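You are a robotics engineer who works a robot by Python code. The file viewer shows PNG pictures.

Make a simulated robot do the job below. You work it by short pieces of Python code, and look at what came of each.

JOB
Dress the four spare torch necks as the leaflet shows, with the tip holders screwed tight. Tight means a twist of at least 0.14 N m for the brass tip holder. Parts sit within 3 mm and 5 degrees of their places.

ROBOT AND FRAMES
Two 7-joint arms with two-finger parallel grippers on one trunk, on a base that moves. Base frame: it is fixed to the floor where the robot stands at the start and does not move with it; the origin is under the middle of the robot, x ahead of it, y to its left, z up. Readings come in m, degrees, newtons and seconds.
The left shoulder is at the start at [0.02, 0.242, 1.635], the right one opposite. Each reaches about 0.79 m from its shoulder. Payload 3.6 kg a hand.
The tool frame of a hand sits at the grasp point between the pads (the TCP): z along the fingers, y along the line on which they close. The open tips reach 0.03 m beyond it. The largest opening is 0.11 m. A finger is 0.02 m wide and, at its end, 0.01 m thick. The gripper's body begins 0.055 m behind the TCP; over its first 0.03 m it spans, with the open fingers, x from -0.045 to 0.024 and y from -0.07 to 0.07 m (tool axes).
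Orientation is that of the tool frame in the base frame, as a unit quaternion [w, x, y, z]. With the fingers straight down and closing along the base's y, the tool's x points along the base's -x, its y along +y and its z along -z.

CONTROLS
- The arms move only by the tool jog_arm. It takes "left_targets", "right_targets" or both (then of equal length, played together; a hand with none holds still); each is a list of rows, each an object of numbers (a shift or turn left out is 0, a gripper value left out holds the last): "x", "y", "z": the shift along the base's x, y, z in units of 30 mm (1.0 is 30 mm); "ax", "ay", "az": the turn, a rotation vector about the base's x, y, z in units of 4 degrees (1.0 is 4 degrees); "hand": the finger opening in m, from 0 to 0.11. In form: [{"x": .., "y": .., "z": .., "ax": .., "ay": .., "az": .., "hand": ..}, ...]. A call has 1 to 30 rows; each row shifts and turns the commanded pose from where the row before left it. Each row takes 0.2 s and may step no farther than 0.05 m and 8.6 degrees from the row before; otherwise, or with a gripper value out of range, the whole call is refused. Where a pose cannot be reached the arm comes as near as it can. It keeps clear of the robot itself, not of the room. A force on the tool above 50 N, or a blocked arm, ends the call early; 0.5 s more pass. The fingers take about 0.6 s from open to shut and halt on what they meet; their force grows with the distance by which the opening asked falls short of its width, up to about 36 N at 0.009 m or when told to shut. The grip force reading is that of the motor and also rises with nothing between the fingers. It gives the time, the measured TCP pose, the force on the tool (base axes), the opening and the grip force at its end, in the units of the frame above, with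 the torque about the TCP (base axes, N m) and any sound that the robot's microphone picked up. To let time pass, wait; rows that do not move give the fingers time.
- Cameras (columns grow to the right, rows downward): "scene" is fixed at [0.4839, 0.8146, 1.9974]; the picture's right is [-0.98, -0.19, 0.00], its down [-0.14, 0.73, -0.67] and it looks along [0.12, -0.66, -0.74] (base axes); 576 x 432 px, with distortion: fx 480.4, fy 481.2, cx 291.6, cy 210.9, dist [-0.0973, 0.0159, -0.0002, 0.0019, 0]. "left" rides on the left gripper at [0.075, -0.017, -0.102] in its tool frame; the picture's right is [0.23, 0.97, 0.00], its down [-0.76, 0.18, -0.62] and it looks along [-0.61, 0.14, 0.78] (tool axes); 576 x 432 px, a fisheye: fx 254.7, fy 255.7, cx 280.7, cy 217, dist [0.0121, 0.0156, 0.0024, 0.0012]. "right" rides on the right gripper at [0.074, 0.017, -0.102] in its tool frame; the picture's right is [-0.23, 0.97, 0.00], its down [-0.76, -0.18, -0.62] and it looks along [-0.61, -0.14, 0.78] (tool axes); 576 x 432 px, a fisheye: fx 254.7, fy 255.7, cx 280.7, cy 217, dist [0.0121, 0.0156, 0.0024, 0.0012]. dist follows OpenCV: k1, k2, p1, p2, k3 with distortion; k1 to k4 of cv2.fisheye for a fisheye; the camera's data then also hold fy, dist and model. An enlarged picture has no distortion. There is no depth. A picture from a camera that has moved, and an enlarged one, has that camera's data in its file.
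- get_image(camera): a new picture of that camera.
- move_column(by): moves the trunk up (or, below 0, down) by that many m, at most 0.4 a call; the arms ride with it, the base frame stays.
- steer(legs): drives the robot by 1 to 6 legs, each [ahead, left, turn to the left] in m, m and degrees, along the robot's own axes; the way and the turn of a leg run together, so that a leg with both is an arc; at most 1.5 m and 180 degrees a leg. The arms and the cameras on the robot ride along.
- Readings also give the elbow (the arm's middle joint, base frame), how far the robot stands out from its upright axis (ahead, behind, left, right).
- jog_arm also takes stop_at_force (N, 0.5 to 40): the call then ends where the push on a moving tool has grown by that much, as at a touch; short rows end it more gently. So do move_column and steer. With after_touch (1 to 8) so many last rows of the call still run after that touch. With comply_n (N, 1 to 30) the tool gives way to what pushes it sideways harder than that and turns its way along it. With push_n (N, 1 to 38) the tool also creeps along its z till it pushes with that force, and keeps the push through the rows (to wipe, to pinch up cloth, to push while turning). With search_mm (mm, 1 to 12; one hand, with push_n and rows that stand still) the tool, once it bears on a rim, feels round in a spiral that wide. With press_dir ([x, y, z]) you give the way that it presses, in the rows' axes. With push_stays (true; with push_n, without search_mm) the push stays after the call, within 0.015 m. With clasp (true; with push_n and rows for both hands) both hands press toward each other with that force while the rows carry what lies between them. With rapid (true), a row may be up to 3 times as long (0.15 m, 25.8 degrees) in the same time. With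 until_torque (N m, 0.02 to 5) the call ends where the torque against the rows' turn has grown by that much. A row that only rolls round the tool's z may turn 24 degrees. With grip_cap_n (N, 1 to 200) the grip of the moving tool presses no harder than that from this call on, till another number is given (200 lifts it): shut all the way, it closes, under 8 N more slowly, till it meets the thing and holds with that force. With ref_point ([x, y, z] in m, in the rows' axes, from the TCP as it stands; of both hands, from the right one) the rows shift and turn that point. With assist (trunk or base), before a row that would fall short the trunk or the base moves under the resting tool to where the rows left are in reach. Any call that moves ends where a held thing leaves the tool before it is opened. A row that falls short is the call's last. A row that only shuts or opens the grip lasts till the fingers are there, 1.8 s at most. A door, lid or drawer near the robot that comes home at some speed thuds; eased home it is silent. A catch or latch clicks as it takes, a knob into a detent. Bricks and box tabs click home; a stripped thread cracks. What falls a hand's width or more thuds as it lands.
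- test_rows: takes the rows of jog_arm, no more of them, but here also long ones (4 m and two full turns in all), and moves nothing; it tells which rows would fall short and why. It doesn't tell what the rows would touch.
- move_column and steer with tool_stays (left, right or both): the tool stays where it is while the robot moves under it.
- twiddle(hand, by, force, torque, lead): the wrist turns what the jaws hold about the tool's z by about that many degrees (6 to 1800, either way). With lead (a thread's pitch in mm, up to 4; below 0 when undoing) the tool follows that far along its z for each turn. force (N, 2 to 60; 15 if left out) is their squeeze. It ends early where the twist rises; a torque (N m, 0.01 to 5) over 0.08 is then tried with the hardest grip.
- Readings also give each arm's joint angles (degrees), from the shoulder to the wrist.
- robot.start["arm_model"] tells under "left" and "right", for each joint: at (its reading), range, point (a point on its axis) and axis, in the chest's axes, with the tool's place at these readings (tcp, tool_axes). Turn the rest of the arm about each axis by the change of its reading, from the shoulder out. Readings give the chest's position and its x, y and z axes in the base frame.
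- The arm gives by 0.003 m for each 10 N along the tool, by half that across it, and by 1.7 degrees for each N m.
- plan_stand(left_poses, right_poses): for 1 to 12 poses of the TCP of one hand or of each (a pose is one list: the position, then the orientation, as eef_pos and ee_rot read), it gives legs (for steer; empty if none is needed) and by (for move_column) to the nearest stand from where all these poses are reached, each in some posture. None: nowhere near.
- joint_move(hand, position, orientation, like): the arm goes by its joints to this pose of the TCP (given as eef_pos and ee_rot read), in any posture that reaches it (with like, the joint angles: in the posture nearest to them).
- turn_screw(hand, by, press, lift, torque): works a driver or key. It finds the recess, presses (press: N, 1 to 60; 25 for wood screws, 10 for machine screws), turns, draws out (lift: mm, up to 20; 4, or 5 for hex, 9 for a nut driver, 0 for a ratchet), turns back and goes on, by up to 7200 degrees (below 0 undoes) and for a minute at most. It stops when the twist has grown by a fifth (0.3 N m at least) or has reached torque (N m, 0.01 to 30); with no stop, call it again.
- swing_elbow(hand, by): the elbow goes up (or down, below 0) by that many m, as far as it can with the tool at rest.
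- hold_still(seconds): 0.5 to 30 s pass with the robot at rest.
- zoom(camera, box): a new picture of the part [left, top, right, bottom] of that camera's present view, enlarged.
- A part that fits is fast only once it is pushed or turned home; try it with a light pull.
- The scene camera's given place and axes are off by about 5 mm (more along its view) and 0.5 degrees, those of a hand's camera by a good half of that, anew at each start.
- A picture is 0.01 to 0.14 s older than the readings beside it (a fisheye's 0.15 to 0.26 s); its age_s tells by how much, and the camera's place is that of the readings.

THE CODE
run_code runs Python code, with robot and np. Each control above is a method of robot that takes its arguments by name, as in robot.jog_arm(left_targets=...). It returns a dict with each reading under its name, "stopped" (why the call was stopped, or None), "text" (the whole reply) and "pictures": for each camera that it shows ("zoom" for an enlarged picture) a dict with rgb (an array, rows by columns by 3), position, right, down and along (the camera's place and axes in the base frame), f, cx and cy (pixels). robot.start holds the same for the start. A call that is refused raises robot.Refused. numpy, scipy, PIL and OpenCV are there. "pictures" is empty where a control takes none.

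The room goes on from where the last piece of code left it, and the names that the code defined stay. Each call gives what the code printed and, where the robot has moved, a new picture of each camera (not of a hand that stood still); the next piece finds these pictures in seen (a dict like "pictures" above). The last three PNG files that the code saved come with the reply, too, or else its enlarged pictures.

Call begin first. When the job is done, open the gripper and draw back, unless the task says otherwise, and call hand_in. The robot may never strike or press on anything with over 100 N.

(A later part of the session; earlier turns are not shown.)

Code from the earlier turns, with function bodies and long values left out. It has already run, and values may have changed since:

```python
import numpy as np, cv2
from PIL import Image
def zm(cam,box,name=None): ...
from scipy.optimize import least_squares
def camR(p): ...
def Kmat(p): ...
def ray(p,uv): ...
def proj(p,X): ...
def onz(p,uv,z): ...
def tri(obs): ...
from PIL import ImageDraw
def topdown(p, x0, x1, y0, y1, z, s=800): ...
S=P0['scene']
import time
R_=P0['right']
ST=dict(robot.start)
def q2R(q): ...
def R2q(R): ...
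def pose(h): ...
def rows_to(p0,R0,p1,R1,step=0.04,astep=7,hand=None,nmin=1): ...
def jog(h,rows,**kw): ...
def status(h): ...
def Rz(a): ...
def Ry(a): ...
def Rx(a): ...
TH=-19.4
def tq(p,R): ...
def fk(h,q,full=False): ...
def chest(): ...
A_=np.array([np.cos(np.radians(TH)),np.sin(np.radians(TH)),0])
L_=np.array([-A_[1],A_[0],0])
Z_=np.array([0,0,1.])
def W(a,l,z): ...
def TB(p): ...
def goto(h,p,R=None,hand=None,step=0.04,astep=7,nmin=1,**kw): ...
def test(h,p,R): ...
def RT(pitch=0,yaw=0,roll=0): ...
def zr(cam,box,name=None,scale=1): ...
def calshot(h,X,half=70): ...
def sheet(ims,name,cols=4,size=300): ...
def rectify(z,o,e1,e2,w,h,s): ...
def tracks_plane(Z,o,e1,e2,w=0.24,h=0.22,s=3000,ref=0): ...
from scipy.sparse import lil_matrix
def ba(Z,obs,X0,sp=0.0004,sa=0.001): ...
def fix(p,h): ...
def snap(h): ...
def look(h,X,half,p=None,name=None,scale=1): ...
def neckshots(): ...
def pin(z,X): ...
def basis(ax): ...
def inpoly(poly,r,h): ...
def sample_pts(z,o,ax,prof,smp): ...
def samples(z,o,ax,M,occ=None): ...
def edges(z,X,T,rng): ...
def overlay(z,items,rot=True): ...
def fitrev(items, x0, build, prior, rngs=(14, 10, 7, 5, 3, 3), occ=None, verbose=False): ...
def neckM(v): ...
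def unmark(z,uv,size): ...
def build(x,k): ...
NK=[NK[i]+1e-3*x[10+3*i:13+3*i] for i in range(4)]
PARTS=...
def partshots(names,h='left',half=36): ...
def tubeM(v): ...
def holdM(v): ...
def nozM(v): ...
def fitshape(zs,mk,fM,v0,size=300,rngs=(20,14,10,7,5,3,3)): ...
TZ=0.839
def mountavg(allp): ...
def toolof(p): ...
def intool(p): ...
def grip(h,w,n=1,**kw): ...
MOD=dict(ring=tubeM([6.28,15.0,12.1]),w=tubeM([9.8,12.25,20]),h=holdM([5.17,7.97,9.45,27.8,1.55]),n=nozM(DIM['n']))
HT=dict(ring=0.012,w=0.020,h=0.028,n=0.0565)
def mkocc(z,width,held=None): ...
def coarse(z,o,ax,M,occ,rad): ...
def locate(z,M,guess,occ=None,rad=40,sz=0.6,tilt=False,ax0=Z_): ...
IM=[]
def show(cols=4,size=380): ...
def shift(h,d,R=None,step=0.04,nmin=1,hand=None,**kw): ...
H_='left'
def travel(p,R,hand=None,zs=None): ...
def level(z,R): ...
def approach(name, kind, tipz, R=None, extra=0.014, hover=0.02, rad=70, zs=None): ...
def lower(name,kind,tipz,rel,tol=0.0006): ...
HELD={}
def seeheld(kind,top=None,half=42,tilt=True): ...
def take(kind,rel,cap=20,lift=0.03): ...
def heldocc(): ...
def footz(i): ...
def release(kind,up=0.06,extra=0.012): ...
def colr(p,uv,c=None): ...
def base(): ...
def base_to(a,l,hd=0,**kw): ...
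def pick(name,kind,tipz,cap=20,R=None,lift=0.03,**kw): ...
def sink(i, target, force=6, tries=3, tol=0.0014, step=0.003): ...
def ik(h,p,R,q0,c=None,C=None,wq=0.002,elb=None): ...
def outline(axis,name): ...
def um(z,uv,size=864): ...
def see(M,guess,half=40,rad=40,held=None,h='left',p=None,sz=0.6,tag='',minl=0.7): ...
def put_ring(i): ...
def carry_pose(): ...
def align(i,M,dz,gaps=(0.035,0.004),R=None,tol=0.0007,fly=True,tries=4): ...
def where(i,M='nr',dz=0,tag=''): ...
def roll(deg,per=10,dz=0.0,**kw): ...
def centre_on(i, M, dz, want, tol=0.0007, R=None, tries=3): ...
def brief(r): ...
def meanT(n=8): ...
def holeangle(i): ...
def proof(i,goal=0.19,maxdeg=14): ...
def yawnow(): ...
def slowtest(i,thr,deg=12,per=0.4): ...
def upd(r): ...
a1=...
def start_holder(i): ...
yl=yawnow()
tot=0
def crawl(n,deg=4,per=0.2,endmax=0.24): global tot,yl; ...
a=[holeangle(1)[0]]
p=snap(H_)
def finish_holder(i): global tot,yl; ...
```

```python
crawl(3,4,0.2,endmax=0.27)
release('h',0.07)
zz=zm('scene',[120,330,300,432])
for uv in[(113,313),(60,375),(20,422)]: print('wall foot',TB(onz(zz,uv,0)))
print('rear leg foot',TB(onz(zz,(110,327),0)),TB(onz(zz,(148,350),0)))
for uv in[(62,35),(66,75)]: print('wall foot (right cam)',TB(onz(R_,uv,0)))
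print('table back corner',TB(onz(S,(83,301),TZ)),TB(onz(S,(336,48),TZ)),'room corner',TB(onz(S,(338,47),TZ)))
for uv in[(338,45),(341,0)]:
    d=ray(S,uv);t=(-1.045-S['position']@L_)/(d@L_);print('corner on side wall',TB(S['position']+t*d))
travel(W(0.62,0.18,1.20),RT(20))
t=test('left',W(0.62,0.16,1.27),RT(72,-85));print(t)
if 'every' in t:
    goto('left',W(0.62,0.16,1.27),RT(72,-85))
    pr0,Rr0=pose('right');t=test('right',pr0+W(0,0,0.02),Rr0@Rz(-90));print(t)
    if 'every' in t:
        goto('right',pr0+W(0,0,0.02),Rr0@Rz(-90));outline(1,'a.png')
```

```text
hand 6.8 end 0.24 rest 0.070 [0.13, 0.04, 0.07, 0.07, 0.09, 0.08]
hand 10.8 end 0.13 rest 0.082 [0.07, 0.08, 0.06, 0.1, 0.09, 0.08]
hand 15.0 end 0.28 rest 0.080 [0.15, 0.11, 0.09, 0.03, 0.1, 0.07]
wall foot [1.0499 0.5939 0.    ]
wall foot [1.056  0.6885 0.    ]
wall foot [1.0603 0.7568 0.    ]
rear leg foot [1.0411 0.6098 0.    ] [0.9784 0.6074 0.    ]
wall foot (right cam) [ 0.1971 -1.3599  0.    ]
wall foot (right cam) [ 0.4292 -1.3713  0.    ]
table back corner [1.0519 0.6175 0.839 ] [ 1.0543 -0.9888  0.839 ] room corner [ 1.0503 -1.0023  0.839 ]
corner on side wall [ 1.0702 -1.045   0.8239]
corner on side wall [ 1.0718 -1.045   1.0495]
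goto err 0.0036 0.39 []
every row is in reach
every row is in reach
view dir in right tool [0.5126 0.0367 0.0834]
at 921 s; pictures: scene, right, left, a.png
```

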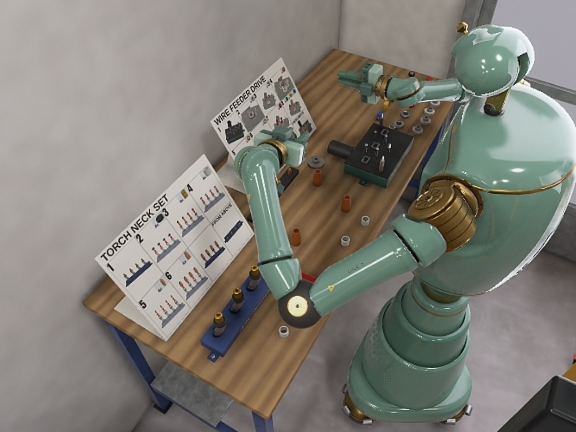

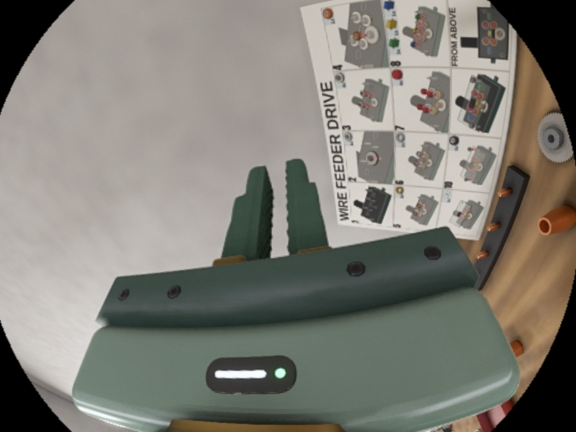

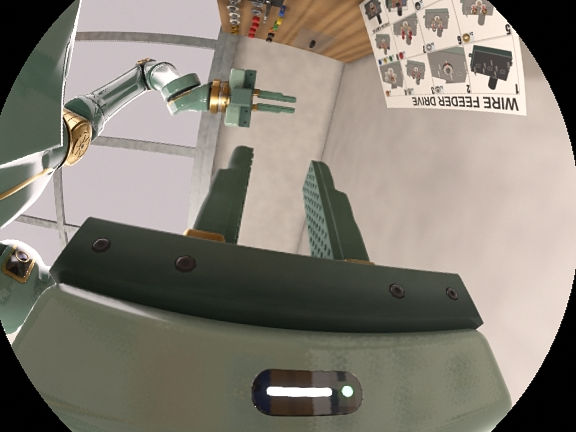

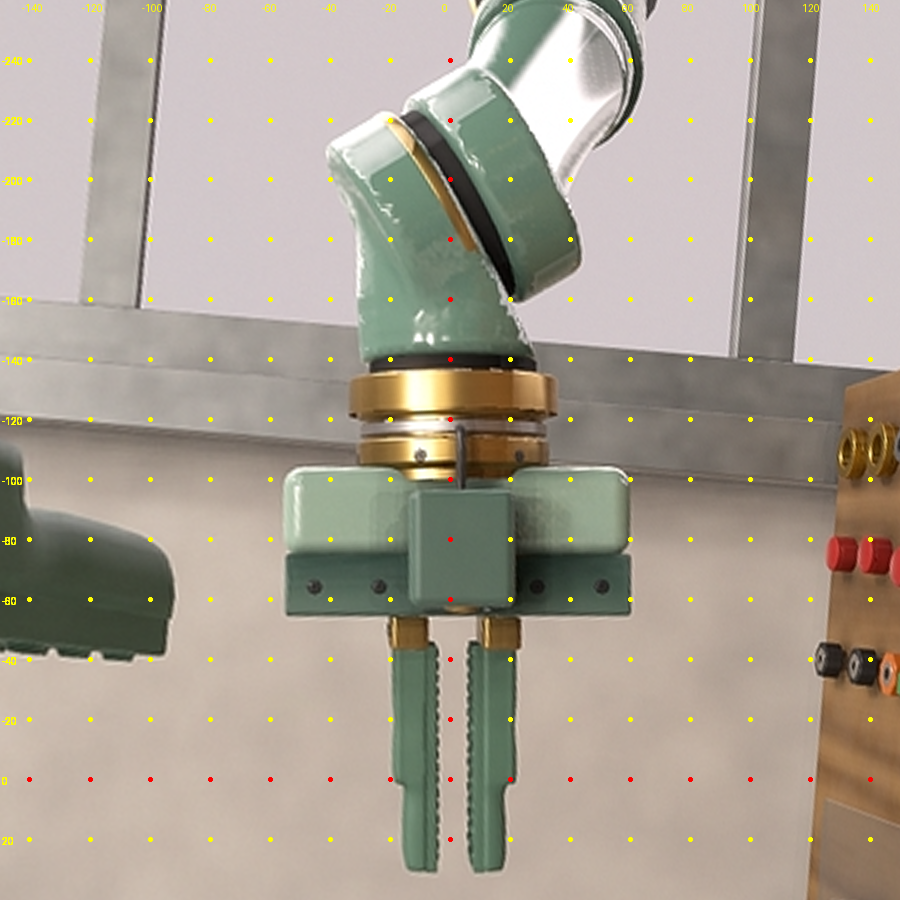

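```python
goto('right',pr0,Rr0)
goto('left',W(0.62,0.18,1.18),RT(25))
def boxpts(lo,hi,s=0.012):
    ax=[np.linspace(a,b,max(2,int(np.ceil((b-a)/s))+1)) for a,b in zip(lo,hi)]
    G=np.stack(np.meshgrid(*ax,indexing='ij'),-1).reshape(-1,3)
    return G[((G==np.array(lo))|(G==np.array(hi))).any(1)]
def handpts(w):
    g=w/2
    P=[boxpts((-0.025,-0.058,-0.105),(0.025,0.058,-0.054)),boxpts((-0.046,-0.019,-0.098),(-0.025,0.019,-0.057))]
    Fg=[]
    for s in(1,-1):
        for lo,hi in(((-0.012,g,-0.054),(0.012,g+0.018,0.0)),((-0.011,g,0.0),(0.011,g+0.013,0.03))):
            b=boxpts(lo,hi,0.006);b[:,1]*=s;Fg.append(b)
    body=np.vstack(P);Fg=np.vstack(Fg)
    sph=np.array([[0,0,-0.115,0.037],[0,0,-0.13,0.037],[0,0,-0.155,0.036],[0,0,-0.192,0.05],[0.083,-0.019,-0.113,0.022],[0.05,-0.011,-0.124,0.008],[0.06,-0.014,-0.14,0.004]])
    return np.vstack([np.c_[body,np.zeros(len(body))],sph]),np.c_[Fg,np.zeros(len(Fg))]
def TBn(P): return np.c_[P@A_,P@L_,P[:,2]]
def drect(P,p0,p1,l0,l1):
    u=np.array([p1[0]-p0[0],0,p1[1]-p0[1]]);Ln=np.linalg.norm(u);u/=Ln
    d=P-[p0[0],0,p0[1]];t=np.clip(d@u,0,Ln);Q=np.array([p0[0],0,p0[1]])+t[:,None]*u;Q[:,1]=np.clip(P[:,1],l0,l1)
    return np.linalg.norm(P-Q,axis=1)-0.003
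def dcyl(P,c,r,z1): return np.hypot(np.maximum(np.hypot(P[:,0]-c[0],P[:,1]-c[1])-r,0),np.maximum(P[:,2]-z1,0))
def dbox(P,lo,hi): return np.linalg.norm(np.maximum(np.maximum(np.array(lo)-P,P-np.array(hi)),0),axis=1)
OBS={'T':lambda P:drect(P,(0.757,0.839),(0.9095,1.0985),0.177,0.60),'W':lambda P:drect(P,(0.831,0.839),(0.9845,1.0985),-0.38,0.047),
 'wall':lambda P:1.048-P[:,0],'prop':lambda P:drect(P,(0.938,0.841),(0.85,1.0),0.257,0.52),'n4':lambda P:dcyl(P,(0.9984,0.152),0.015,0.8955),
 'tips':lambda P:dbox(P,(0.77,-0.14,0.83),(0.82,0.135,0.89)),'necks':lambda P:dbox(P,(0.61,0.26,0.83),(0.68,0.535,0.985)),'n1':lambda P:dcyl(P,(0.6284,0.14),0.015,0.8955)}
def clear(p,R,w=0.031,elbow=None,obs=None,shoulder=None):
    body,fing=handpts(w);S_=np.vstack([body,fing]);P=p+S_[:,:3]@R.T;r=S_[:,3]
    if elbow is not None:
        wr=p-0.19*R[:,2];t=np.linspace(0.1,1,14)[:,None];P=np.vstack([P,wr+t*(elbow-wr)]);r=np.r_[r,np.linspace(0.04,0.055,14)]
    P=TBn(P);out={k:float((f(P)-r).min()) for k,f in (obs or OBS).items()}
    nb=len(body);out['table']=float((P[:nb,2]-r[:nb]).min()-TZ);out['tipz']=float(P[nb:nb+len(fing),2].min()-TZ)
    return out
def graspose(X,h,pitch,yaw,roll=0,depth=0.018):
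    # the point of the part's axis at height h over the table lies depth along the fingers from the TCP
    R=RT(pitch,yaw,roll);G=np.array([X[0],X[1],TZ+h]);return G-depth*R[:,2],R
res=[]
for pitch in range(15,66,5):
    for yaw in range(10,91,5):
        for ro in(0,180):
            p,R=graspose(PARTS['h4'],0.019,pitch,yaw,ro,0.020);c=clear(p,R);m=min(v for k,v in c.items() if k!='tipz');res.append((m,pitch,yaw,ro,c))
res.sort(key=lambda x:-x[0])
for m,pi,ya,ro,c in res[:14]: print(round(m,4),pi,ya,ro,{k:round(v*1e3) for k,v in c.items()})
```

```text
0.0076 30 50 0 {'T': 11, 'W': 41, 'wall': 8, 'prop': 43, 'n4': 8, 'tips': 97, 'necks': 236, 'n1': 270, 'table': 71, 'tipz': 5}
0.0076 30 50 180 {'T': 11, 'W': 41, 'wall': 8, 'prop': 43, 'n4': 8, 'tips': 120, 'necks': 236, 'n1': 275, 'table': 63, 'tipz': 5}
0.0071 15 30 0 {'T': 7, 'W': 77, 'wall': 9, 'prop': 38, 'n4': 15, 'tips': 101, 'necks': 239, 'n1': 259, 'table': 84, 'tipz': 6}
0.0052 15 25 0 {'T': 5, 'W': 84, 'wall': 12, 'prop': 40, 'n4': 15, 'tips': 97, 'necks': 230, 'n1': 254, 'table': 84, 'tipz': 6}
0.0049 15 35 0 {'T': 9, 'W': 70, 'wall': 5, 'prop': 38, 'n4': 15, 'tips': 105, 'necks': 247, 'n1': 266, 'table': 84, 'tipz': 6}
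0.0048 35 55 0 {'T': 26, 'W': 23, 'wall': 7, 'prop': 45, 'n4': 5, 'tips': 100, 'necks': 239, 'n1': 270, 'table': 58, 'tipz': 4}
0.0048 35 55 180 {'T': 26, 'W': 23, 'wall': 7, 'prop': 45, 'n4': 5, 'tips': 112, 'necks': 239, 'n1': 270, 'table': 56, 'tipz': 4}
0.0044 65 35 180 {'T': 16, 'W': 23, 'wall': 15, 'prop': 23, 'n4': 4, 'tips': 14, 'necks': 174, 'n1': 163, 'table': 10, 'tipz': 5}
0.004 60 35 180 {'T': 11, 'W': 29, 'wall': 14, 'prop': 24, 'n4': 4, 'tips': 32, 'necks': 177, 'n1': 174, 'table': 18, 'tipz': 4}
0.0036 15 20 0 {'T': 4, 'W': 93, 'wall': 13, 'prop': 43, 'n4': 16, 'tips': 95, 'necks': 222, 'n1': 249, 'table': 84, 'tipz': 6}
0.0035 30 55 0 {'T': 20, 'W': 35, 'wall': 4, 'prop': 45, 'n4': 10, 'tips': 107, 'necks': 242, 'n1': 277, 'table': 71, 'tipz': 5}
0.0035 30 55 180 {'T': 20, 'W': 35, 'wall': 4, 'prop': 45, 'n4': 10, 'tips': 121, 'necks': 242, 'n1': 277, 'table': 63, 'tipz': 5}
0.0033 25 50 0 {'T': 10, 'W': 47, 'wall': 3, 'prop': 43, 'n4': 12, 'tips': 106, 'necks': 240, 'n1': 276, 'table': 76, 'tipz': 5}
0.0033 25 50 180 {'T': 10, 'W': 54, 'wall': 3, 'prop': 43, 'n4': 12, 'tips': 128, 'necks': 240, 'n1': 284, 'table': 69, 'tipz': 5}
at 928 s; pictures: scene, right, left
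```

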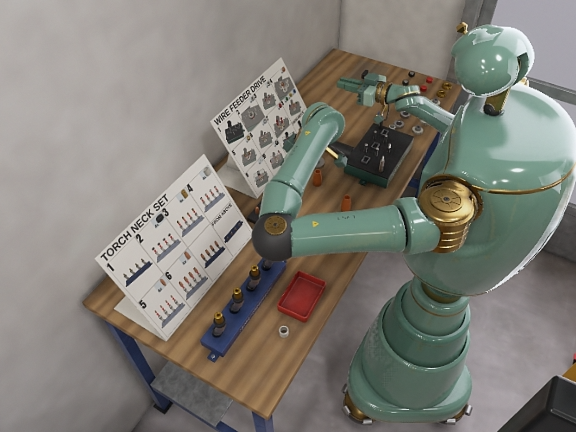

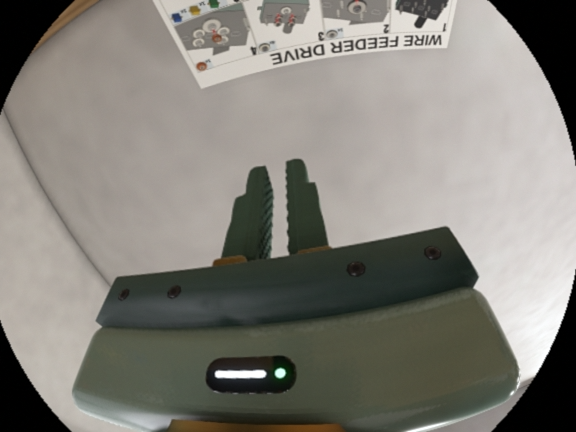

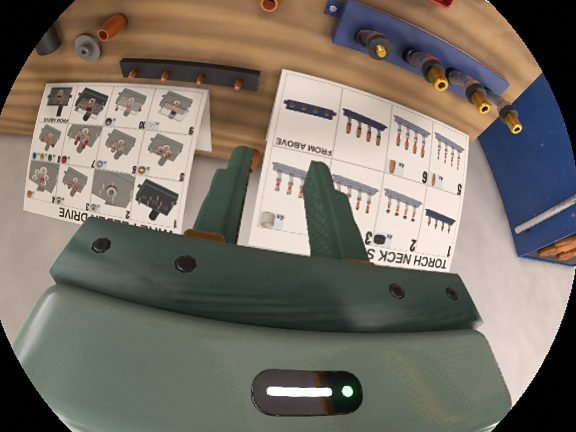

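```python
OBSn=dict(OBS);del OBSn['n4'];OBSh=dict(OBSn);OBSn['h4']=lambda P:dcyl(P,(1.006,0.2215),0.0095,0.867)
def search(X,h,depth,w,obs,pitches,yaws,n=10):
    res=[]
    for pitch in pitches:
        for yaw in yaws:
            for ro in(0,180):
                p,R=graspose(X,h,pitch,yaw,ro,depth);c=clear(p,R,w,obs=obs);m=min(v for k,v in c.items() if k!='tipz');res.append((m,pitch,yaw,ro,c))
    res.sort(key=lambda x:-x[0])
    for m,pi,ya,ro,c in res[:n]: print(round(m,4),pi,ya,ro,{k:round(v*1e3) for k,v in c.items() if v<0.06})
print('nozzle');search(PARTS['n4'],0.024,0.016,0.042,OBSn,range(0,81,5),range(-10,61,5))
print('holder');search(PARTS['h4'],0.020,0.022,0.031,OBSh,range(15,76,5),range(10,91,5),14)
```

```text
nozzle
0.0218 45 20 180 {'T': 22, 'W': 30, 'wall': 22, 'h4': 22, 'table': 43, 'tipz': 6}
0.0217 55 20 180 {'T': 30, 'W': 25, 'wall': 22, 'tips': 44, 'h4': 22, 'table': 28, 'tipz': 7}
0.0217 50 20 180 {'T': 26, 'W': 28, 'wall': 22, 'h4': 22, 'table': 36, 'tipz': 7}
0.0207 60 20 180 {'T': 33, 'W': 23, 'wall': 22, 'tips': 27, 'h4': 22, 'table': 21, 'tipz': 7}
0.0203 35 25 180 {'T': 24, 'W': 20, 'wall': 20, 'h4': 22, 'table': 57, 'tipz': 6}
0.0199 40 25 180 {'T': 29, 'W': 20, 'wall': 20, 'h4': 22, 'table': 50, 'tipz': 6}
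0.0196 45 25 180 {'T': 34, 'W': 20, 'wall': 20, 'h4': 22, 'table': 43, 'tipz': 6}
0.0193 30 25 180 {'T': 19, 'W': 21, 'wall': 21, 'h4': 23, 'tipz': 6}
0.0186 60 15 180 {'T': 19, 'W': 30, 'wall': 24, 'tips': 27, 'h4': 22, 'table': 21, 'tipz': 7}
0.0178 50 25 180 {'T': 39, 'W': 18, 'wall': 20, 'h4': 22, 'table': 36, 'tipz': 7}
holder
0.0141 55 40 180 {'T': 20, 'W': 20, 'wall': 14, 'prop': 31, 'tips': 55, 'table': 28, 'tipz': 6}
0.0137 60 40 180 {'T': 26, 'W': 14, 'wall': 14, 'prop': 31, 'tips': 38, 'table': 20, 'tipz': 6}
0.0129 50 40 0 {'T': 13, 'W': 26, 'wall': 14, 'prop': 31, 'tips': 56, 'table': 21, 'tipz': 6}
0.0129 50 40 180 {'T': 13, 'W': 26, 'wall': 14, 'prop': 31, 'table': 36, 'tipz': 6}
0.0127 50 45 0 {'T': 26, 'W': 13, 'wall': 13, 'prop': 38, 'table': 21, 'tipz': 6}
0.0127 50 45 180 {'T': 26, 'W': 13, 'wall': 13, 'prop': 38, 'table': 36, 'tipz': 6}
0.0126 45 45 0 {'T': 18, 'W': 21, 'wall': 13, 'prop': 37, 'table': 35, 'tipz': 7}
0.0126 45 45 180 {'T': 18, 'W': 21, 'wall': 13, 'prop': 37, 'table': 43, 'tipz': 7}
0.0117 65 35 180 {'T': 17, 'W': 24, 'wall': 16, 'prop': 24, 'tips': 15, 'table': 12, 'tipz': 7}
0.0117 40 50 0 {'T': 22, 'W': 19, 'wall': 12, 'prop': 43, 'table': 48, 'tipz': 7}
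0.0117 40 50 180 {'T': 22, 'W': 19, 'wall': 12, 'prop': 43, 'table': 51, 'tipz': 7}
0.0117 35 50 0 {'T': 15, 'W': 30, 'wall': 12, 'prop': 43, 'tipz': 7}
0.0117 35 50 180 {'T': 15, 'W': 30, 'wall': 12, 'prop': 43, 'table': 58, 'tipz': 7}
0.0113 40 45 0 {'T': 11, 'W': 29, 'wall': 12, 'prop': 38, 'table': 48, 'tipz': 7}
at 928 s; pictures: none, as the robot has not moved
```

```python
def elbows(p,R,sh,sw=(30,70,110)):
    wr=p-0.19*R[:,2];d=wr-sh;D=np.linalg.norm(d);u=d/D;l1,l2=0.312,0.292
    if D>l1+l2-0.004: return None
    x=(D*D+l1*l1-l2*l2)/(2*D);rr=np.sqrt(l1*l1-x*x);dn=-Z_+(Z_@u)*u;dn/=np.linalg.norm(dn);lf=np.cross(Z_,u);lf/=np.linalg.norm(lf)
    return [sh+x*u+rr*(np.cos(np.radians(s))*dn+np.sin(np.radians(s))*lf) for s in sw]
_HP={}
def clear2(p,R,w,obs,els):
    if w not in _HP: _HP[w]=np.vstack(handpts(w)),len(handpts(w)[0])
    S_,nb=_HP[w];P=p+S_[:,:3]@R.T;r=S_[:,3];wr=p-0.19*R[:,2];t=np.linspace(0.1,1,10)[:,None]
    for e in els: P=np.vstack([P,wr+t*(e-wr)]);r=np.r_[r,np.linspace(0.04,0.055,10)]
    P=TBn(P);out={k:float((f(P)-r).min()) for k,f in obs.items()};out['table']=float((P[:nb,2]-r[:nb]).min()-TZ)
    return out
def v2pose(v,ro): return W(*v[:3]),RT(v[3],v[4],ro)
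def pathclear(V,ro,w,obs,sh,n=7,detail=False):
    out=[]
    for a,b in zip(V[:-1],V[1:]):
        for t in np.linspace(0,1,n+1)[1:]:
            p,R=v2pose(a+(b-a)*t,ro);els=elbows(p,R,sh)
            if els is None: out.append({'reach':-0.02});continue
            out.append(clear2(p,R,w,obs,els))
    return out if detail else np.array([min(c.values()) for c in out])
def planpath(X,h,depth,pitch,yaw,ro,w,obs,sh,start,pre=(0.035,0.015),iters=700,seed=0):
    p,R=graspose(X,h,pitch,yaw,ro,depth);g=np.r_[TB(p),pitch,yaw]
    pg=g+np.r_[-pre[1]*np.cos(np.radians(yaw)),-pre[1]*np.sin(np.radians(yaw)),pre[0],0,0]
    s=np.array(start,float);mid=np.array([s+(pg-s)*t for t in(0.4,0.7,0.88)]);rs=np.random.RandomState(seed)
    def cost(m):
        V=[s,*m,pg];c=pathclear(V,ro,w,obs,sh);ln=sum(np.linalg.norm((b-a)*[1,1,1,.002,.002]) for a,b in zip(V[:-1],V[1:]))
        return np.log(np.exp(-np.minimum(c,0.05)/0.004).sum())*0.004+0.01*ln
    best=cost(mid)
    for it in range(iters):
        sc=rs.choice([1,0.4,0.15]);m=mid+rs.randn(3,5)*[.03,.03,.03,8,8]*sc*(rs.rand(3,1)<0.6);c=cost(m)
        if c<best: best,mid=c,m
    V=np.array([s,*mid,pg,g]);print(V);print((pathclear(V,ro,w,obs,sh)*1e3).round());return V
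for bs in[(0.28,-0.22,-45),(0.28,-0.14,-45)]:
    sh=W(bs[0],bs[1],1.313)+Rz(TH+bs[2])@[0.04,0.242,0];print('shoulder',TB(sh))
    for X,h,dp,pi,ya,w,obs in[(PARTS['n4'],0.024,0.016,45,20,0.042,OBSn),(PARTS['h4'],0.020,0.022,45,45,0.031,OBSh)]:
        for ro in(0,180):
            p,R=graspose(X,h,pi,ya,ro,dp);els=elbows(p,R,sh)
            print(pi,ya,ro,'D %.3f'%np.linalg.norm(p-0.19*R[:,2]-sh),None if els is None else {k:round(v*1e3) for k,v in clear2(p,R,w,obs,els).items() if v<0.06})
sh=W(0.28,-0.20,1.313)+Rz(TH-45)@[0.04,0.242,0]
t=time.time()
VN=planpath(PARTS['n4'],0.024,0.016,45,20,180,0.042,OBSn,sh,(0.80,0.06,1.12,45,20));print(time.time()-t)
VH=planpath(PARTS['h4'],0.020,0.022,45,45,180,0.031,OBSh,sh,(0.80,0.06,1.12,45,20))
```

```text
shoulder [ 0.4794 -0.0772  1.313 ]
45 20 0 D 0.520 {'T': 22, 'W': 11, 'wall': 22, 'tips': 22, 'h4': 22, 'table': 35}
45 20 180 D 0.520 {'T': 22, 'W': 30, 'wall': 22, 'h4': 22, 'table': 43}
45 45 0 D 0.554 {'T': 16, 'W': 21, 'wall': 13, 'prop': 37, 'table': 35}
45 45 180 D 0.554 {'T': 16, 'W': 21, 'wall': 13, 'prop': 37, 'table': 43}
shoulder [0.4794 0.0028 1.313 ]
45 20 0 D 0.498 {'T': 22, 'W': 11, 'wall': 22, 'tips': 22, 'h4': 22, 'table': 35}
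45 20 180 D 0.498 {'T': 22, 'W': 30, 'wall': 22, 'h4': 22, 'table': 43}
45 45 0 D 0.531 {'T': 3, 'W': 21, 'wall': 13, 'prop': 37, 'table': 35}
45 45 180 D 0.531 {'T': 3, 'W': 21, 'wall': 13, 'prop': 37, 'table': 43}
[[ 0.8     0.06    1.12   45.     20.    ]
 [ 0.845   0.0875  1.0745 46.2679 29.6942]
 [ 0.8743  0.0928  1.0303 44.5231 18.8832]
 [ 0.9921  0.1598  0.8939 36.2396 26.9074]
 [ 0.973   0.1434  0.9093 45.     20.    ]
 [ 0.9871  0.1485  0.8743 45.     20.    ]]
[102.  93.  84.  76.  67.  59.  51.  47.  44.  42.  41.  37.  32.  28.  24.  16.  10.   7.   8.  14.  14.  18.  20.  22.  19.  14.  10.   7.   9.
  12.  15.  19.  23.  23.  22.]
30.230016708374023
[[ 0.8     0.06    1.12   45.     20.    ]
 [ 0.867   0.1122  1.111  39.46   40.81  ]
 [ 0.8853  0.1037  1.0666 22.8687 43.7259]
 [ 0.9641  0.1838  0.9346 64.342  53.0477]
 [ 0.9842  0.2004  0.9096 45.     45.    ]
 [ 0.9948  0.211   0.8746 45.     45.    ]]
[102.  91.  80.  70.  59.  49.  38.  36.  33.  32.  31.  32.  33.  35.  28.  22.  19.   6.   4.  10.   9.  11.  11.  13.  18.  20.  23.  20.  19.
  18.  18.  17.  16.  14.  13.]
at 928 s; pictures: none, as the robot has not moved
```

```python
def v6pose(v): return W(*v[:3]),RT(v[3],v[4],v[5])
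def pen(v,w,obs,sh,goal):
    p,R=v6pose(v);els=elbows(p,R,sh,(45,100))
    if els is None: els=[(sh+p-0.19*R[:,2])/2]
    if w not in _HP: _HP[w]=np.vstack(handpts(w)),len(handpts(w)[0])
    S_,nb=_HP[w];P=p+S_[:,:3]@R.T;r=S_[:,3];wr=p-0.19*R[:,2];t=np.linspace(0.1,1,10)[:,None]
    for e in els: P=np.vstack([P,wr+t*(e-wr)]);r=np.r_[r,np.linspace(0.04,0.055,10)]
    P=TBn(P);ds=[f(P)-r for f in obs.values()]+[P[:nb,2]-r[:nb]-TZ]
    sm=np.array([-0.002*np.log(np.exp(-(d-d.min())/0.002).sum()**0.3)+d.min() for d in ds])
    return np.r_[np.maximum(goal-sm,0)**2/goal,max(0,np.linalg.norm(wr-sh)-0.575)],min(d.min() for d in ds)
SC=np.array([1,1,1,.002,.002,.0012])
def refine(V0,w,obs,sh,N=16,goal=0.035):
    V0=np.array(V0,float);s=np.r_[0,np.cumsum(np.linalg.norm(np.diff(V0,axis=0)*SC,axis=1))];ss=np.linspace(0,s[-1],N)
    V=np.stack([np.interp(ss,s,V0[:,k]) for k in range(6)],1)
    def full(x): return np.vstack([V[0],x.reshape(-1,6)/SC,V[-1]])
    def res(x):
        U=full(x);o=[]
        for k in range(N-1):
            o.append(np.r_[pen((U[k]+U[k+1])/2,w,obs,sh,goal)[0],pen(U[k+1],w,obs,sh,goal)[0],(U[k+1]-U[k])*SC*0.25])
        return np.concatenate(o)
    x0=(V[1:-1]*SC).ravel();m=len(res(x0))//(N-1);sp=lil_matrix((m*(N-1),len(x0)))
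    for k in range(N-1): sp[m*k:m*(k+1),max(0,6*(k-1)):min(len(x0),6*(k+1))]=1
    sol=least_squares(res,x0,jac_sparsity=sp,max_nfev=40,diff_step=None,x_scale=0.01);U=full(sol.x)
    c=[min(pen(U[k]+(U[k+1]-U[k])*t,w,obs,sh,goal)[1] for t in(0.25,0.5,0.75,1)) for k in range(N-1)]
    print(np.c_[U,np.r_[0,c]*1e3].round(3));return U
def ends(X,h,depth,pitch,yaw,ro,pre=(0.03,0.012)):
    p,R=graspose(X,h,pitch,yaw,ro,depth);g=np.r_[TB(p),pitch,yaw,ro]
    return g+np.r_[-pre[1]*np.cos(np.radians(yaw)),-pre[1]*np.sin(np.radians(yaw)),pre[0],0,0,0],g
sh=W(0.28,-0.22,1.313)+Rz(TH-45)@[0.04,0.242,0]
t=time.time()
pgN,gN=ends(PARTS['n4'],0.024,0.016,45,20,180)
UN=refine([(0.85,0.08,1.20,35,30,180),(0.97,0.16,1.13,25,40,180),(0.98,0.16,0.98,30,30,180),pgN],0.042,OBSn,sh);print(time.time()-t)
pgH,gH=ends(PARTS['h4'],0.020,0.022,45,45,180)
UH=refine([(0.85,0.08,1.20,35,30,180),(0.97,0.18,1.13,30,45,180),(0.98,0.19,0.98,40,45,180),pgH],0.031,OBSh,sh)
```

```text
[[  0.85    0.08    1.2    35.     30.    180.      0.   ]
 [  0.87    0.092   1.189  33.161  31.312 180.367  86.872]
 [  0.89    0.105   1.177  31.342  32.6   180.794  65.327]
 [  0.911   0.116   1.167  29.591  33.808 181.41   46.052]
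 [  0.932   0.126   1.158  28.003  34.818 182.415  32.433]
 [  0.953   0.137   1.146  26.51   35.642 183.27   29.051]
 [  0.965   0.146   1.129  24.84   36.61  182.735  30.351]
 [  0.974   0.148   1.112  23.646  37.367 181.426  31.068]
 [  0.976   0.142   1.098  22.847  39.114 177.228  30.334]
 [  0.973   0.134   1.085  21.96   42.214 169.194  30.81 ]
 [  0.975   0.125   1.06   19.817  45.864 158.663  22.206]
 [  0.98    0.136   0.983  20.006  43.039 161.555  13.084]
 [  0.98    0.149   0.945  23.671  39.307 170.631  17.496]
 [  0.977   0.157   0.927  32.056  38.153 171.309  26.719]
 [  0.979   0.166   0.911  40.396  33.251 174.884  26.191]
 [  0.976   0.144   0.904  45.     20.    180.      9.671]]
22.76458430290222
[[  0.85    0.08    1.2    35.     30.    180.      0.   ]
 [  0.869   0.094   1.19   34.463  31.831 181.531  89.3  ]
 [  0.888   0.107   1.18   33.961  33.622 183.162  68.706]
 [  0.907   0.119   1.17   33.525  35.334 184.978  49.125]
 [  0.926   0.131   1.161  33.164  36.941 187.029  34.71 ]
 [  0.943   0.141   1.151  32.76   38.526 189.032  30.44 ]
 [  0.956   0.149   1.137  31.875  40.548 189.942  30.447]
 [  0.966   0.154   1.122  30.821  42.847 190.478  32.553]
 [  0.973   0.155   1.109  29.763  45.451 190.411  31.763]
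 [  0.977   0.152   1.095  28.768  48.333 189.218  31.651]
 [  0.983   0.145   1.077  28.246  51.982 185.046  22.647]
 [  0.985   0.157   1.008  32.657  58.014 159.399  12.969]
 [  0.982   0.162   0.954  32.967  49.792 168.596  18.395]
 [  0.98    0.174   0.93   35.348  44.644 175.372  22.128]
 [  0.976   0.184   0.917  41.878  44.478 178.092  27.608]
 [  0.986   0.202   0.905  45.     45.    180.     18.694]]
at 928 s; pictures: none, as the robot has not moved
```

```python
def refine(V0,w,obs,sh,N=14,goal=0.03,show_=True):
    V0=np.array(V0,float);s=np.r_[0,np.cumsum(np.linalg.norm(np.diff(V0,axis=0)*SC,axis=1))];ss=np.linspace(0,s[-1],N)
    V=np.stack([np.interp(ss,s,V0[:,k]) for k in range(6)],1);ds=s[-1]/(N-1)
    def full(x): return np.vstack([V[0],x.reshape(-1,6)/SC,V[-1]])
    def res(x):
        U=full(x);o=[]
        for k in range(N-1):
            d=U[k+1]-U[k]
            o.append(np.r_[np.concatenate([pen(U[k]+d*t,w,obs,sh,goal)[0] for t in(1/3,2/3,1)]),d*SC*0.1,max(0,np.linalg.norm(d*SC)-1.15*ds)*2])
        return np.concatenate(o)
    x0=(V[1:-1]*SC).ravel();m=len(res(x0))//(N-1);sp=lil_matrix((m*(N-1),len(x0)))
    for k in range(N-1): sp[m*k:m*(k+1),max(0,6*(k-1)):min(len(x0),6*(k+1))]=1
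    sol=least_squares(res,x0,jac_sparsity=sp,max_nfev=35,x_scale=0.01);U=full(sol.x)
    c=[min(pen(U[k]+(U[k+1]-U[k])*t,w,obs,sh,goal)[1] for t in(0.2,0.4,0.6,0.8,1)) for k in range(N-1)]
    print(np.round(np.array(c)*1e3));return U,min(c)
pgN,gN=ends(PARTS['n4'],0.024,0.016,38,25,180,pre=(0.03,0.0))
print({k:round(v*1e3) for k,v in clear2(*v6pose(pgN),0.042,OBSn,elbows(*v6pose(pgN),sh)).items()})
cands=[]
for init in ([(0.90,0.11,1.19,30,35,180),(0.97,0.15,1.13,25,40,180),(0.98,0.145,0.98,25,40,170)],
             [(0.90,0.11,1.19,30,35,120),(0.98,0.13,1.12,30,35,120),(0.985,0.13,0.98,35,35,120)],
             [(0.80,0.06,1.10,50,25,90),(0.92,0.11,1.02,50,25,90),(0.99,0.15,0.96,50,25,100)],
             [(0.80,0.06,1.10,50,25,270),(0.92,0.11,1.02,50,25,270),(0.99,0.15,0.96,50,25,260)]):
    cands.append(refine(init+[pgN],0.042,OBSn,sh))
UN=max(cands,key=lambda c:c[1])[0];print(UN.round(3))
```

```text
{'T': 26, 'W': 23, 'wall': 20, 'prop': 80, 'tips': 97, 'necks': 129, 'n1': 119, 'h4': 31, 'table': 83}
[50. 33. 28. 29. 28. 28. 20. 18. 17. 18. 23. 25. 20.]
[54. 42. 41. 26. 25. 25. 23. 16. -3. -7. 14. 22. 20.]
[86. 68. 57. 45. 45. 35. 29. 25. 18. 17. 17. 23. 20.]
[86. 68. 51. 40. 38. 29. 26. 23. 19. 19. 22. 26. 20.]
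[[  0.8     0.06    1.1    50.     25.    270.   ]
 [  0.823   0.069   1.083  50.855  24.315 269.509]
 [  0.845   0.078   1.067  51.796  23.535 269.023]
 [  0.869   0.088   1.049  52.975  22.486 268.533]
 [  0.894   0.097   1.03   54.515  20.938 268.1  ]
 [  0.917   0.106   1.01   56.702  18.277 267.969]
 [  0.939   0.112   0.99   59.889  13.796 268.551]
 [  0.96    0.115   0.969  64.341   8.534 267.518]
 [  0.975   0.12    0.952  69.55    3.102 252.504]
 [  0.981   0.138   0.942  72.859   8.176 234.427]
 [  0.989   0.158   0.93   69.8    17.016 224.946]
 [  0.989   0.166   0.918  58.075  24.063 215.54 ]
 [  0.985   0.163   0.909  46.492  27.306 199.167]
 [  0.989   0.148   0.906  38.     25.    180.   ]]
at 928 s; pictures: none, as the robot has not moved
```

```python
UN=cands[0][0];print(UN.round(3))
pgH,gH=ends(PARTS['h4'],0.020,0.022,45,45,180,pre=(0.03,0.008))
UH,cH=refine([(0.90,0.11,1.19,32,38,180),(0.975,0.155,1.11,30,45,185),(0.985,0.155,0.99,32,55,165),pgH],0.031,OBSh,sh);print(UH.round(3))
goto('left',W(0.60,0.22,1.22),RT(25))
base_to(0.20,-0.22,-45)
base_to(0.275,-0.22,-45)
status('left');print(TB(ST['left_elbow']))
```

```text
[[  0.9     0.11    1.19   30.     35.    180.   ]
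 [  0.918   0.118   1.174  28.036  35.297 179.581]
 [  0.935   0.126   1.158  26.08   35.568 179.145]
 [  0.953   0.134   1.142  24.142  35.783 178.643]
 [  0.967   0.14    1.124  22.167  35.999 177.514]
 [  0.972   0.14    1.101  20.586  35.867 174.722]
 [  0.974   0.133   1.078  17.298  37.308 167.862]
 [  0.976   0.124   1.053  12.678  38.869 161.05 ]
 [  0.974   0.124   1.023   8.286  38.578 161.435]
 [  0.974   0.126   0.992   7.034  38.567 161.918]
 [  0.974   0.134   0.965  12.2    37.204 163.728]
 [  0.979   0.144   0.944  21.896  35.884 165.726]
 [  0.98    0.149   0.921  29.751  32.703 171.869]
 [  0.989   0.148   0.906  38.     25.    180.   ]]
[50. 32. 27. 29. 29. 24. 17. 17. 18. 20. 21. 26. 16.]
[[  0.9     0.11    1.19   32.     38.    180.   ]
 [  0.917   0.118   1.171  30.584  39.037 180.873]
 [  0.934   0.126   1.152  29.17   40.061 181.724]
 [  0.951   0.134   1.133  27.754  41.084 182.513]
 [  0.965   0.142   1.113  26.282  42.224 182.949]
 [  0.974   0.146   1.091  25.058  43.733 180.852]
 [  0.979   0.137   1.07   23.635  47.971 173.755]
 [  0.981   0.133   1.041  23.897  50.438 166.409]
 [  0.977   0.143   1.015  24.015  53.932 154.828]
 [  0.981   0.154   0.986  26.621  55.162 159.128]
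 [  0.984   0.158   0.96   31.877  50.742 166.742]
 [  0.983   0.175   0.939  35.469  47.198 172.957]
 [  0.978   0.186   0.925  42.545  46.948 176.301]
 [  0.989   0.205   0.905  45.     45.    180.   ]]
base [  0.2021  -0.2177 -44.8   ] chest [ 0.2156 -0.2315  1.3109] out [0.51, 0.318, 0.531, 0.469]
base [  0.2716  -0.2188 -44.6   ] chest [ 0.286  -0.2332  1.3103] out [0.509, 0.31, 0.531, 0.469]
left p [ 0.5318 -0.5822  1.2216] F [0.1, -0.6, 1.2] T [0.0, 0.0, -0.02] w 0.0308 gf 0.1 j [95.2, 50.1, -73.6, 130.6, 119.7, -122.0, 120.5]
[ 0.7896 -0.0733  1.3251]
at 934 s; pictures: scene, right, left
```

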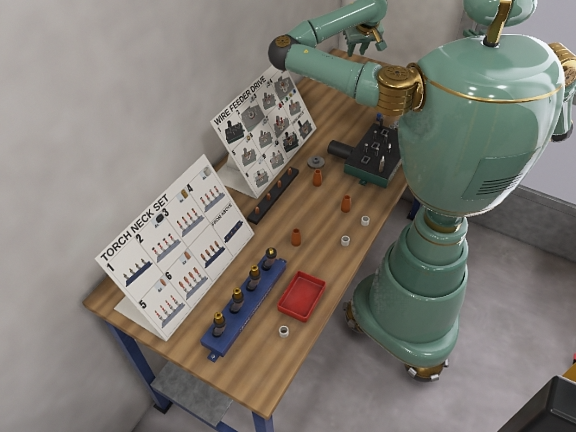

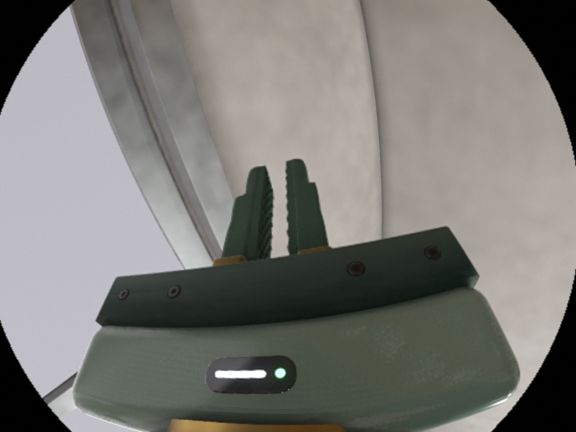

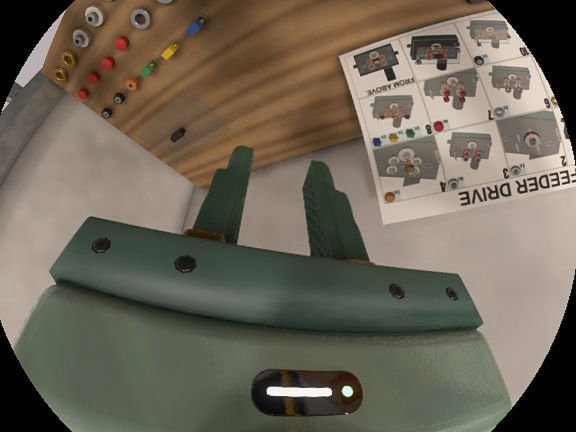

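```python
def sgo(p,R,**kw):
    t=test(H_,p,R)
    if 'every' not in t: raise RuntimeError(t)
    return goto(H_,p,R,**kw)
for v in[(0.80,-0.20,1.22,28,-15,50),(0.85,0.0,1.21,30,20,115),(0.86,0.08,1.20,30,35,180)]:
    sgo(*v6pose(v),hand=0.042);status('left')
sgo(*v6pose(UN[0]))
def pathrows(U,step=0.02,astep=5):
    rows=[];p0,R0=pose(H_)
    for v in U:
        p,R=v6pose(v);rows+=rows_to(p0,R0,p,R,step,astep);p0,R0=p,R
    return rows
print(robot.test_rows(left_targets=pathrows(list(UN[1:])+[gN],0.1,20))['text'])
print(robot.test_rows(left_targets=pathrows(list(UH[1:])+[gH],0.1,20))['text'])
status('left');print(TB(ST['left_elbow']))
upd(robot.hold_still(seconds=0.5));p=snap(H_)
I=Image.fromarray(p['rgb']).resize((1152,864),Image.BICUBIC);d=ImageDraw.Draw(I)
for X in[W(0.9085,0.1777,1.0993),W(0.9834,0.0466,1.0995),W(0.7554,0.178,TZ),W(0.829,0.046,TZ),PARTS['h4'],PARTS['n4'],W(1.048,0.1,TZ),W(1.048,0.2,TZ)]:
    u,v=proj(p,X)*2+0.5;d.ellipse([u-3,v-3,u+3,v+3],outline='red')
I.save('a.png')
```

```text
goto err 0.0050 0.25 []
left p [ 0.6922 -0.4548  1.2171] F [0.0, -0.1, 0.0] T [0.01, -0.02, -0.02] w 0.0419 gf 0.1 j [88.3, 85.4, -66.5, 136.9, 116.9, -121.0, 69.1]
left p [ 0.8001 -0.2821  1.2108] F [0.2, 0.5, 0.5] T [0.02, -0.03, 0.05] w 0.0419 gf 0.0 j [91.1, 114.9, -73.7, 132.2, 109.2, -116.5, 3.2]
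left p [ 0.8378 -0.2092  1.2005] F [0.3, -0.7, 0.0] T [0.01, 0.04, 0.02] w 0.0419 gf 0.1 j [99.6, 120.8, -81.9, 124.8, 107.1, -122.2, -59.2]
every row is in reach
every row is in reach
left p [ 0.8847 -0.1957  1.1883] F [0.1, -0.5, -0.3] T [-0.02, -0.01, 0.01] w 0.0419 gf 0.1 j [102.4, 118.9, -86.1, 114.0, 99.9, -114.5, -70.9]
[0.5884 0.2155 1.2945]
at 941 s; pictures: scene, left, a.png
```

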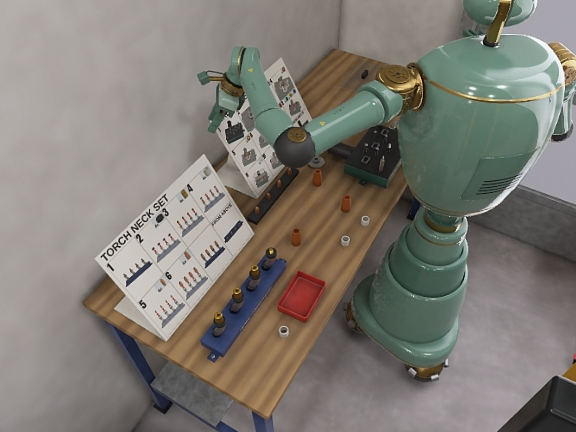

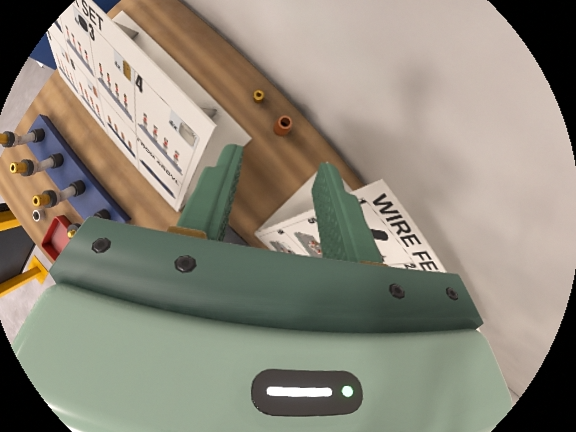

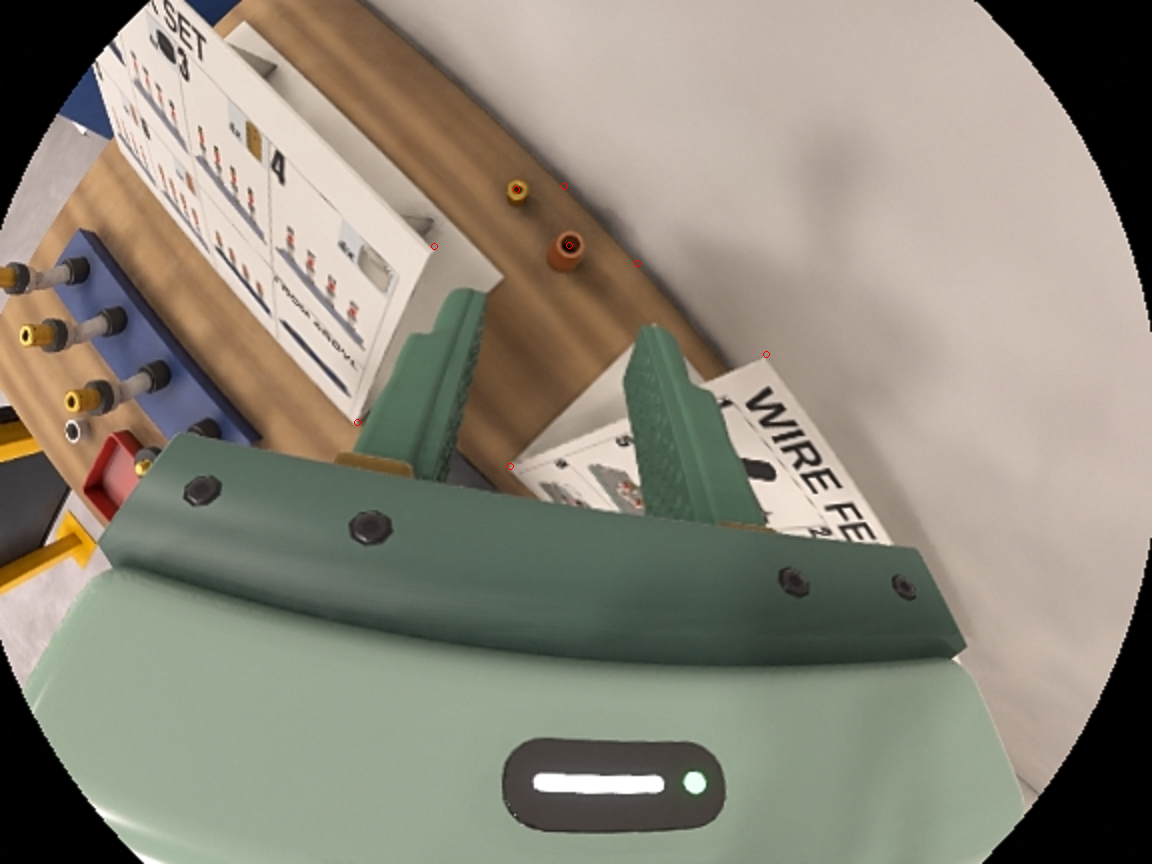

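```python
def shoulder():
    c,C=chest();return c+C@[0.0196,0.2418,0]
def swivel():
    p,R=pose(H_);s=shoulder();wr=p-0.19*R[:,2];u=(wr-s)/np.linalg.norm(wr-s);dn=-Z_+(Z_@u)*u;dn/=np.linalg.norm(dn);lf=np.cross(Z_,u);lf/=np.linalg.norm(lf)
    e=np.array(ST['left_elbow'])-s;return np.degrees(np.arctan2(e@lf,e@dn))
def follow(U,w,obs,minc=0.009):
    for v in U:
        p,R=v6pose(v);sw=swivel();els=elbows(p,R,shoulder(),(sw-8,sw+8))
        c=clear2(p,R,w,obs,els);k=min(c,key=c.get)
        if c[k]<minc: print('would be too near',k,c[k],'swivel',sw);return False
        r=goto(H_,p,R,step=0.008,astep=2.5,stop_at_force=5)
        c=clear2(*pose(H_),w,obs,[np.array(ST['left_elbow'])]);k=min(c,key=c.get)
        print(TB(pose(H_)[0]),k,round(c[k]*1e3),'swivel %.0f'%swivel(),'F',ST['left_contact_force'])
        if r['stopped']: return False
    return True
ok=follow(UN[1:],0.042,OBSn)
if ok: X,rel,z=see(MOD['n'],PARTS['n4'],half=55,tag='n4');PARTS['n4']=X
show()
```

```text
[0.9176 0.1184 1.1747] T 50 swivel 80 F [0.6, -0.9, 0.7]
[0.9353 0.1257 1.1583] T 33 swivel 81 F [-0.1, 0.2, 0.1]
[0.9539 0.1347 1.1418] T 28 swivel 84 F [-0.4, -0.2, 1.0]
[0.9666 0.1387 1.1247] T 32 swivel 85 F [1.2, -0.4, 0.5]
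[0.9698 0.1399 1.1004] T 27 swivel 88 F [0.3, 0.0, 0.2]
[0.9747 0.1339 1.0793] wall 27 swivel 92 F [-0.2, -0.3, -0.5]
[0.9767 0.1244 1.0524] wall 19 swivel 98 F [-0.4, -0.2, -0.3]
[0.9759 0.1237 1.024 ] wall 16 swivel 104 F [-0.2, 0.3, 0.0]
[0.9714 0.1266 0.9916] T 14 swivel 110 F [-1.3, -0.8, 0.4]
[0.9745 0.1317 0.9655] wall 21 swivel 118 F [-0.3, -0.2, 1.2]
[0.9787 0.144  0.9444] W 27 swivel 124 F [0.1, 0.1, 0.4]
[0.9806 0.149  0.9205] T 25 swivel 133 F [-0.2, 0.0, -0.3]
[0.9896 0.1495 0.9043] wall 19 swivel 142 F [-0.1, 0.1, 0.5]
n4 at [0.998  0.1506 0.8957] rel mm [ 8.37  2.3  -9.64] 0.91 286
at 961 s; pictures: scene, left, a.png
```

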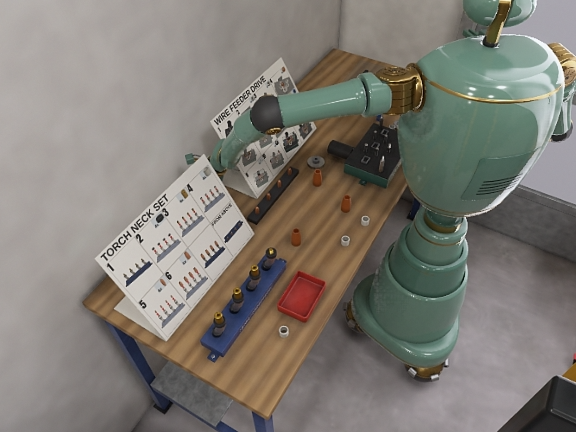

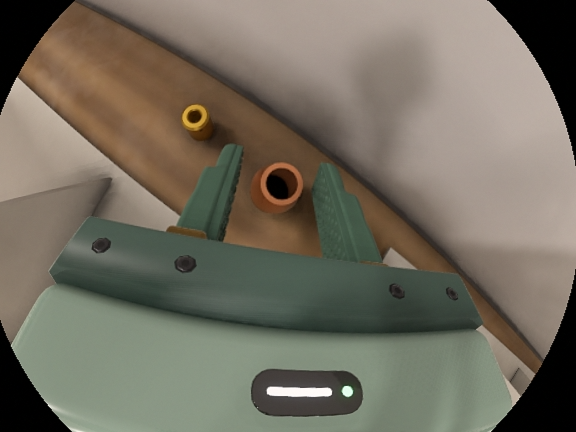

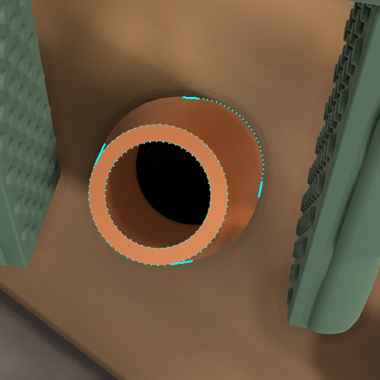

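```python
def slant_lower(name,kind,h,depth,tries=3):
    for k in range(tries):
        X,rel,z=see(MOD[kind],PARTS[name],half=55,tag=name);Rt=toolof(z)[1]
        d=rel+[0,0,h-HT[kind]]-Rt@[0,0.00025,depth];print('  need',(Rt.T@d*1e3).round(1))
        if np.linalg.norm(d)<0.0015: break
        if k<tries-1:
            r=shift(H_,d,step=0.006,stop_at_force=4)
            if r['stopped']: raise RuntimeError('touch')
    return rel,Rt
def seeheld2(kind,o,ax,half=55):
    upd(robot.hold_still(seconds=0.5));p=snap(H_);pt,Rt=toolof(p)
    z=look(H_,pt+Rt@(o-ax*HT[kind]/2),half,p)
    X,a,info,ov=locate(z,MOD[kind],pt+Rt@o,mkocc(z,ST[H_+'_grip_width']),rad=20,sz=0.6,tilt=True,ax0=Rt@ax);IM.append(ov)
    HELD.update(kind=kind,o=Rt.T@(X-pt),ax=Rt.T@a);HELD['foot']=HELD['o']-HELD['ax']*HT[kind]
    print('held top',HELD['o']*1e3,'foot',HELD['foot']*1e3,'world tilt',np.degrees(TB(a)[:2]),info,'w',ST[H_+'_grip_width'],'gf',ST[H_+'_grasp_force'])
rel,Rt=slant_lower('n4','n',0.024,0.016)
grip(H_,0.0,1,grip_cap_n=22);upd(robot.hold_still(seconds=0.5));status(H_)
shift(H_,[0,0,0.03],step=0.006,stop_at_force=6)
o=Rt.T@rel;o[1]=0.00025
seeheld2('n',o,Rt.T@Z_)
show()
```

```text
n4 at [0.998  0.1505 0.8958] rel mm [ 8.38  2.3  -9.57] 0.91 286
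  need [-19.2   1.3  22.4]
n4 at [0.9985 0.153  0.8952] rel mm [ 9.11  4.41 19.88] 0.98 286
  need [ 0.2 -0.3  0.2]
left p [ 0.9819 -0.1905  0.8759] F [-0.8, -0.4, 1.8] T [-0.03, -0.01, 0.06] w 0.0297 gf 19.5 j [73.3, 83.7, -134.3, 70.0, 37.4, -26.4, -49.3]
held top [20.0583  0.1517 -9.1766] foot [-14.7754   0.2955  35.3076] world tilt [-0.0226 -0.0208] {'inl': 0.94, 'rms': 0.28, 'n': 246} w 0.0297 gf 19.7
at 967 s; pictures: scene, left, a.png
```

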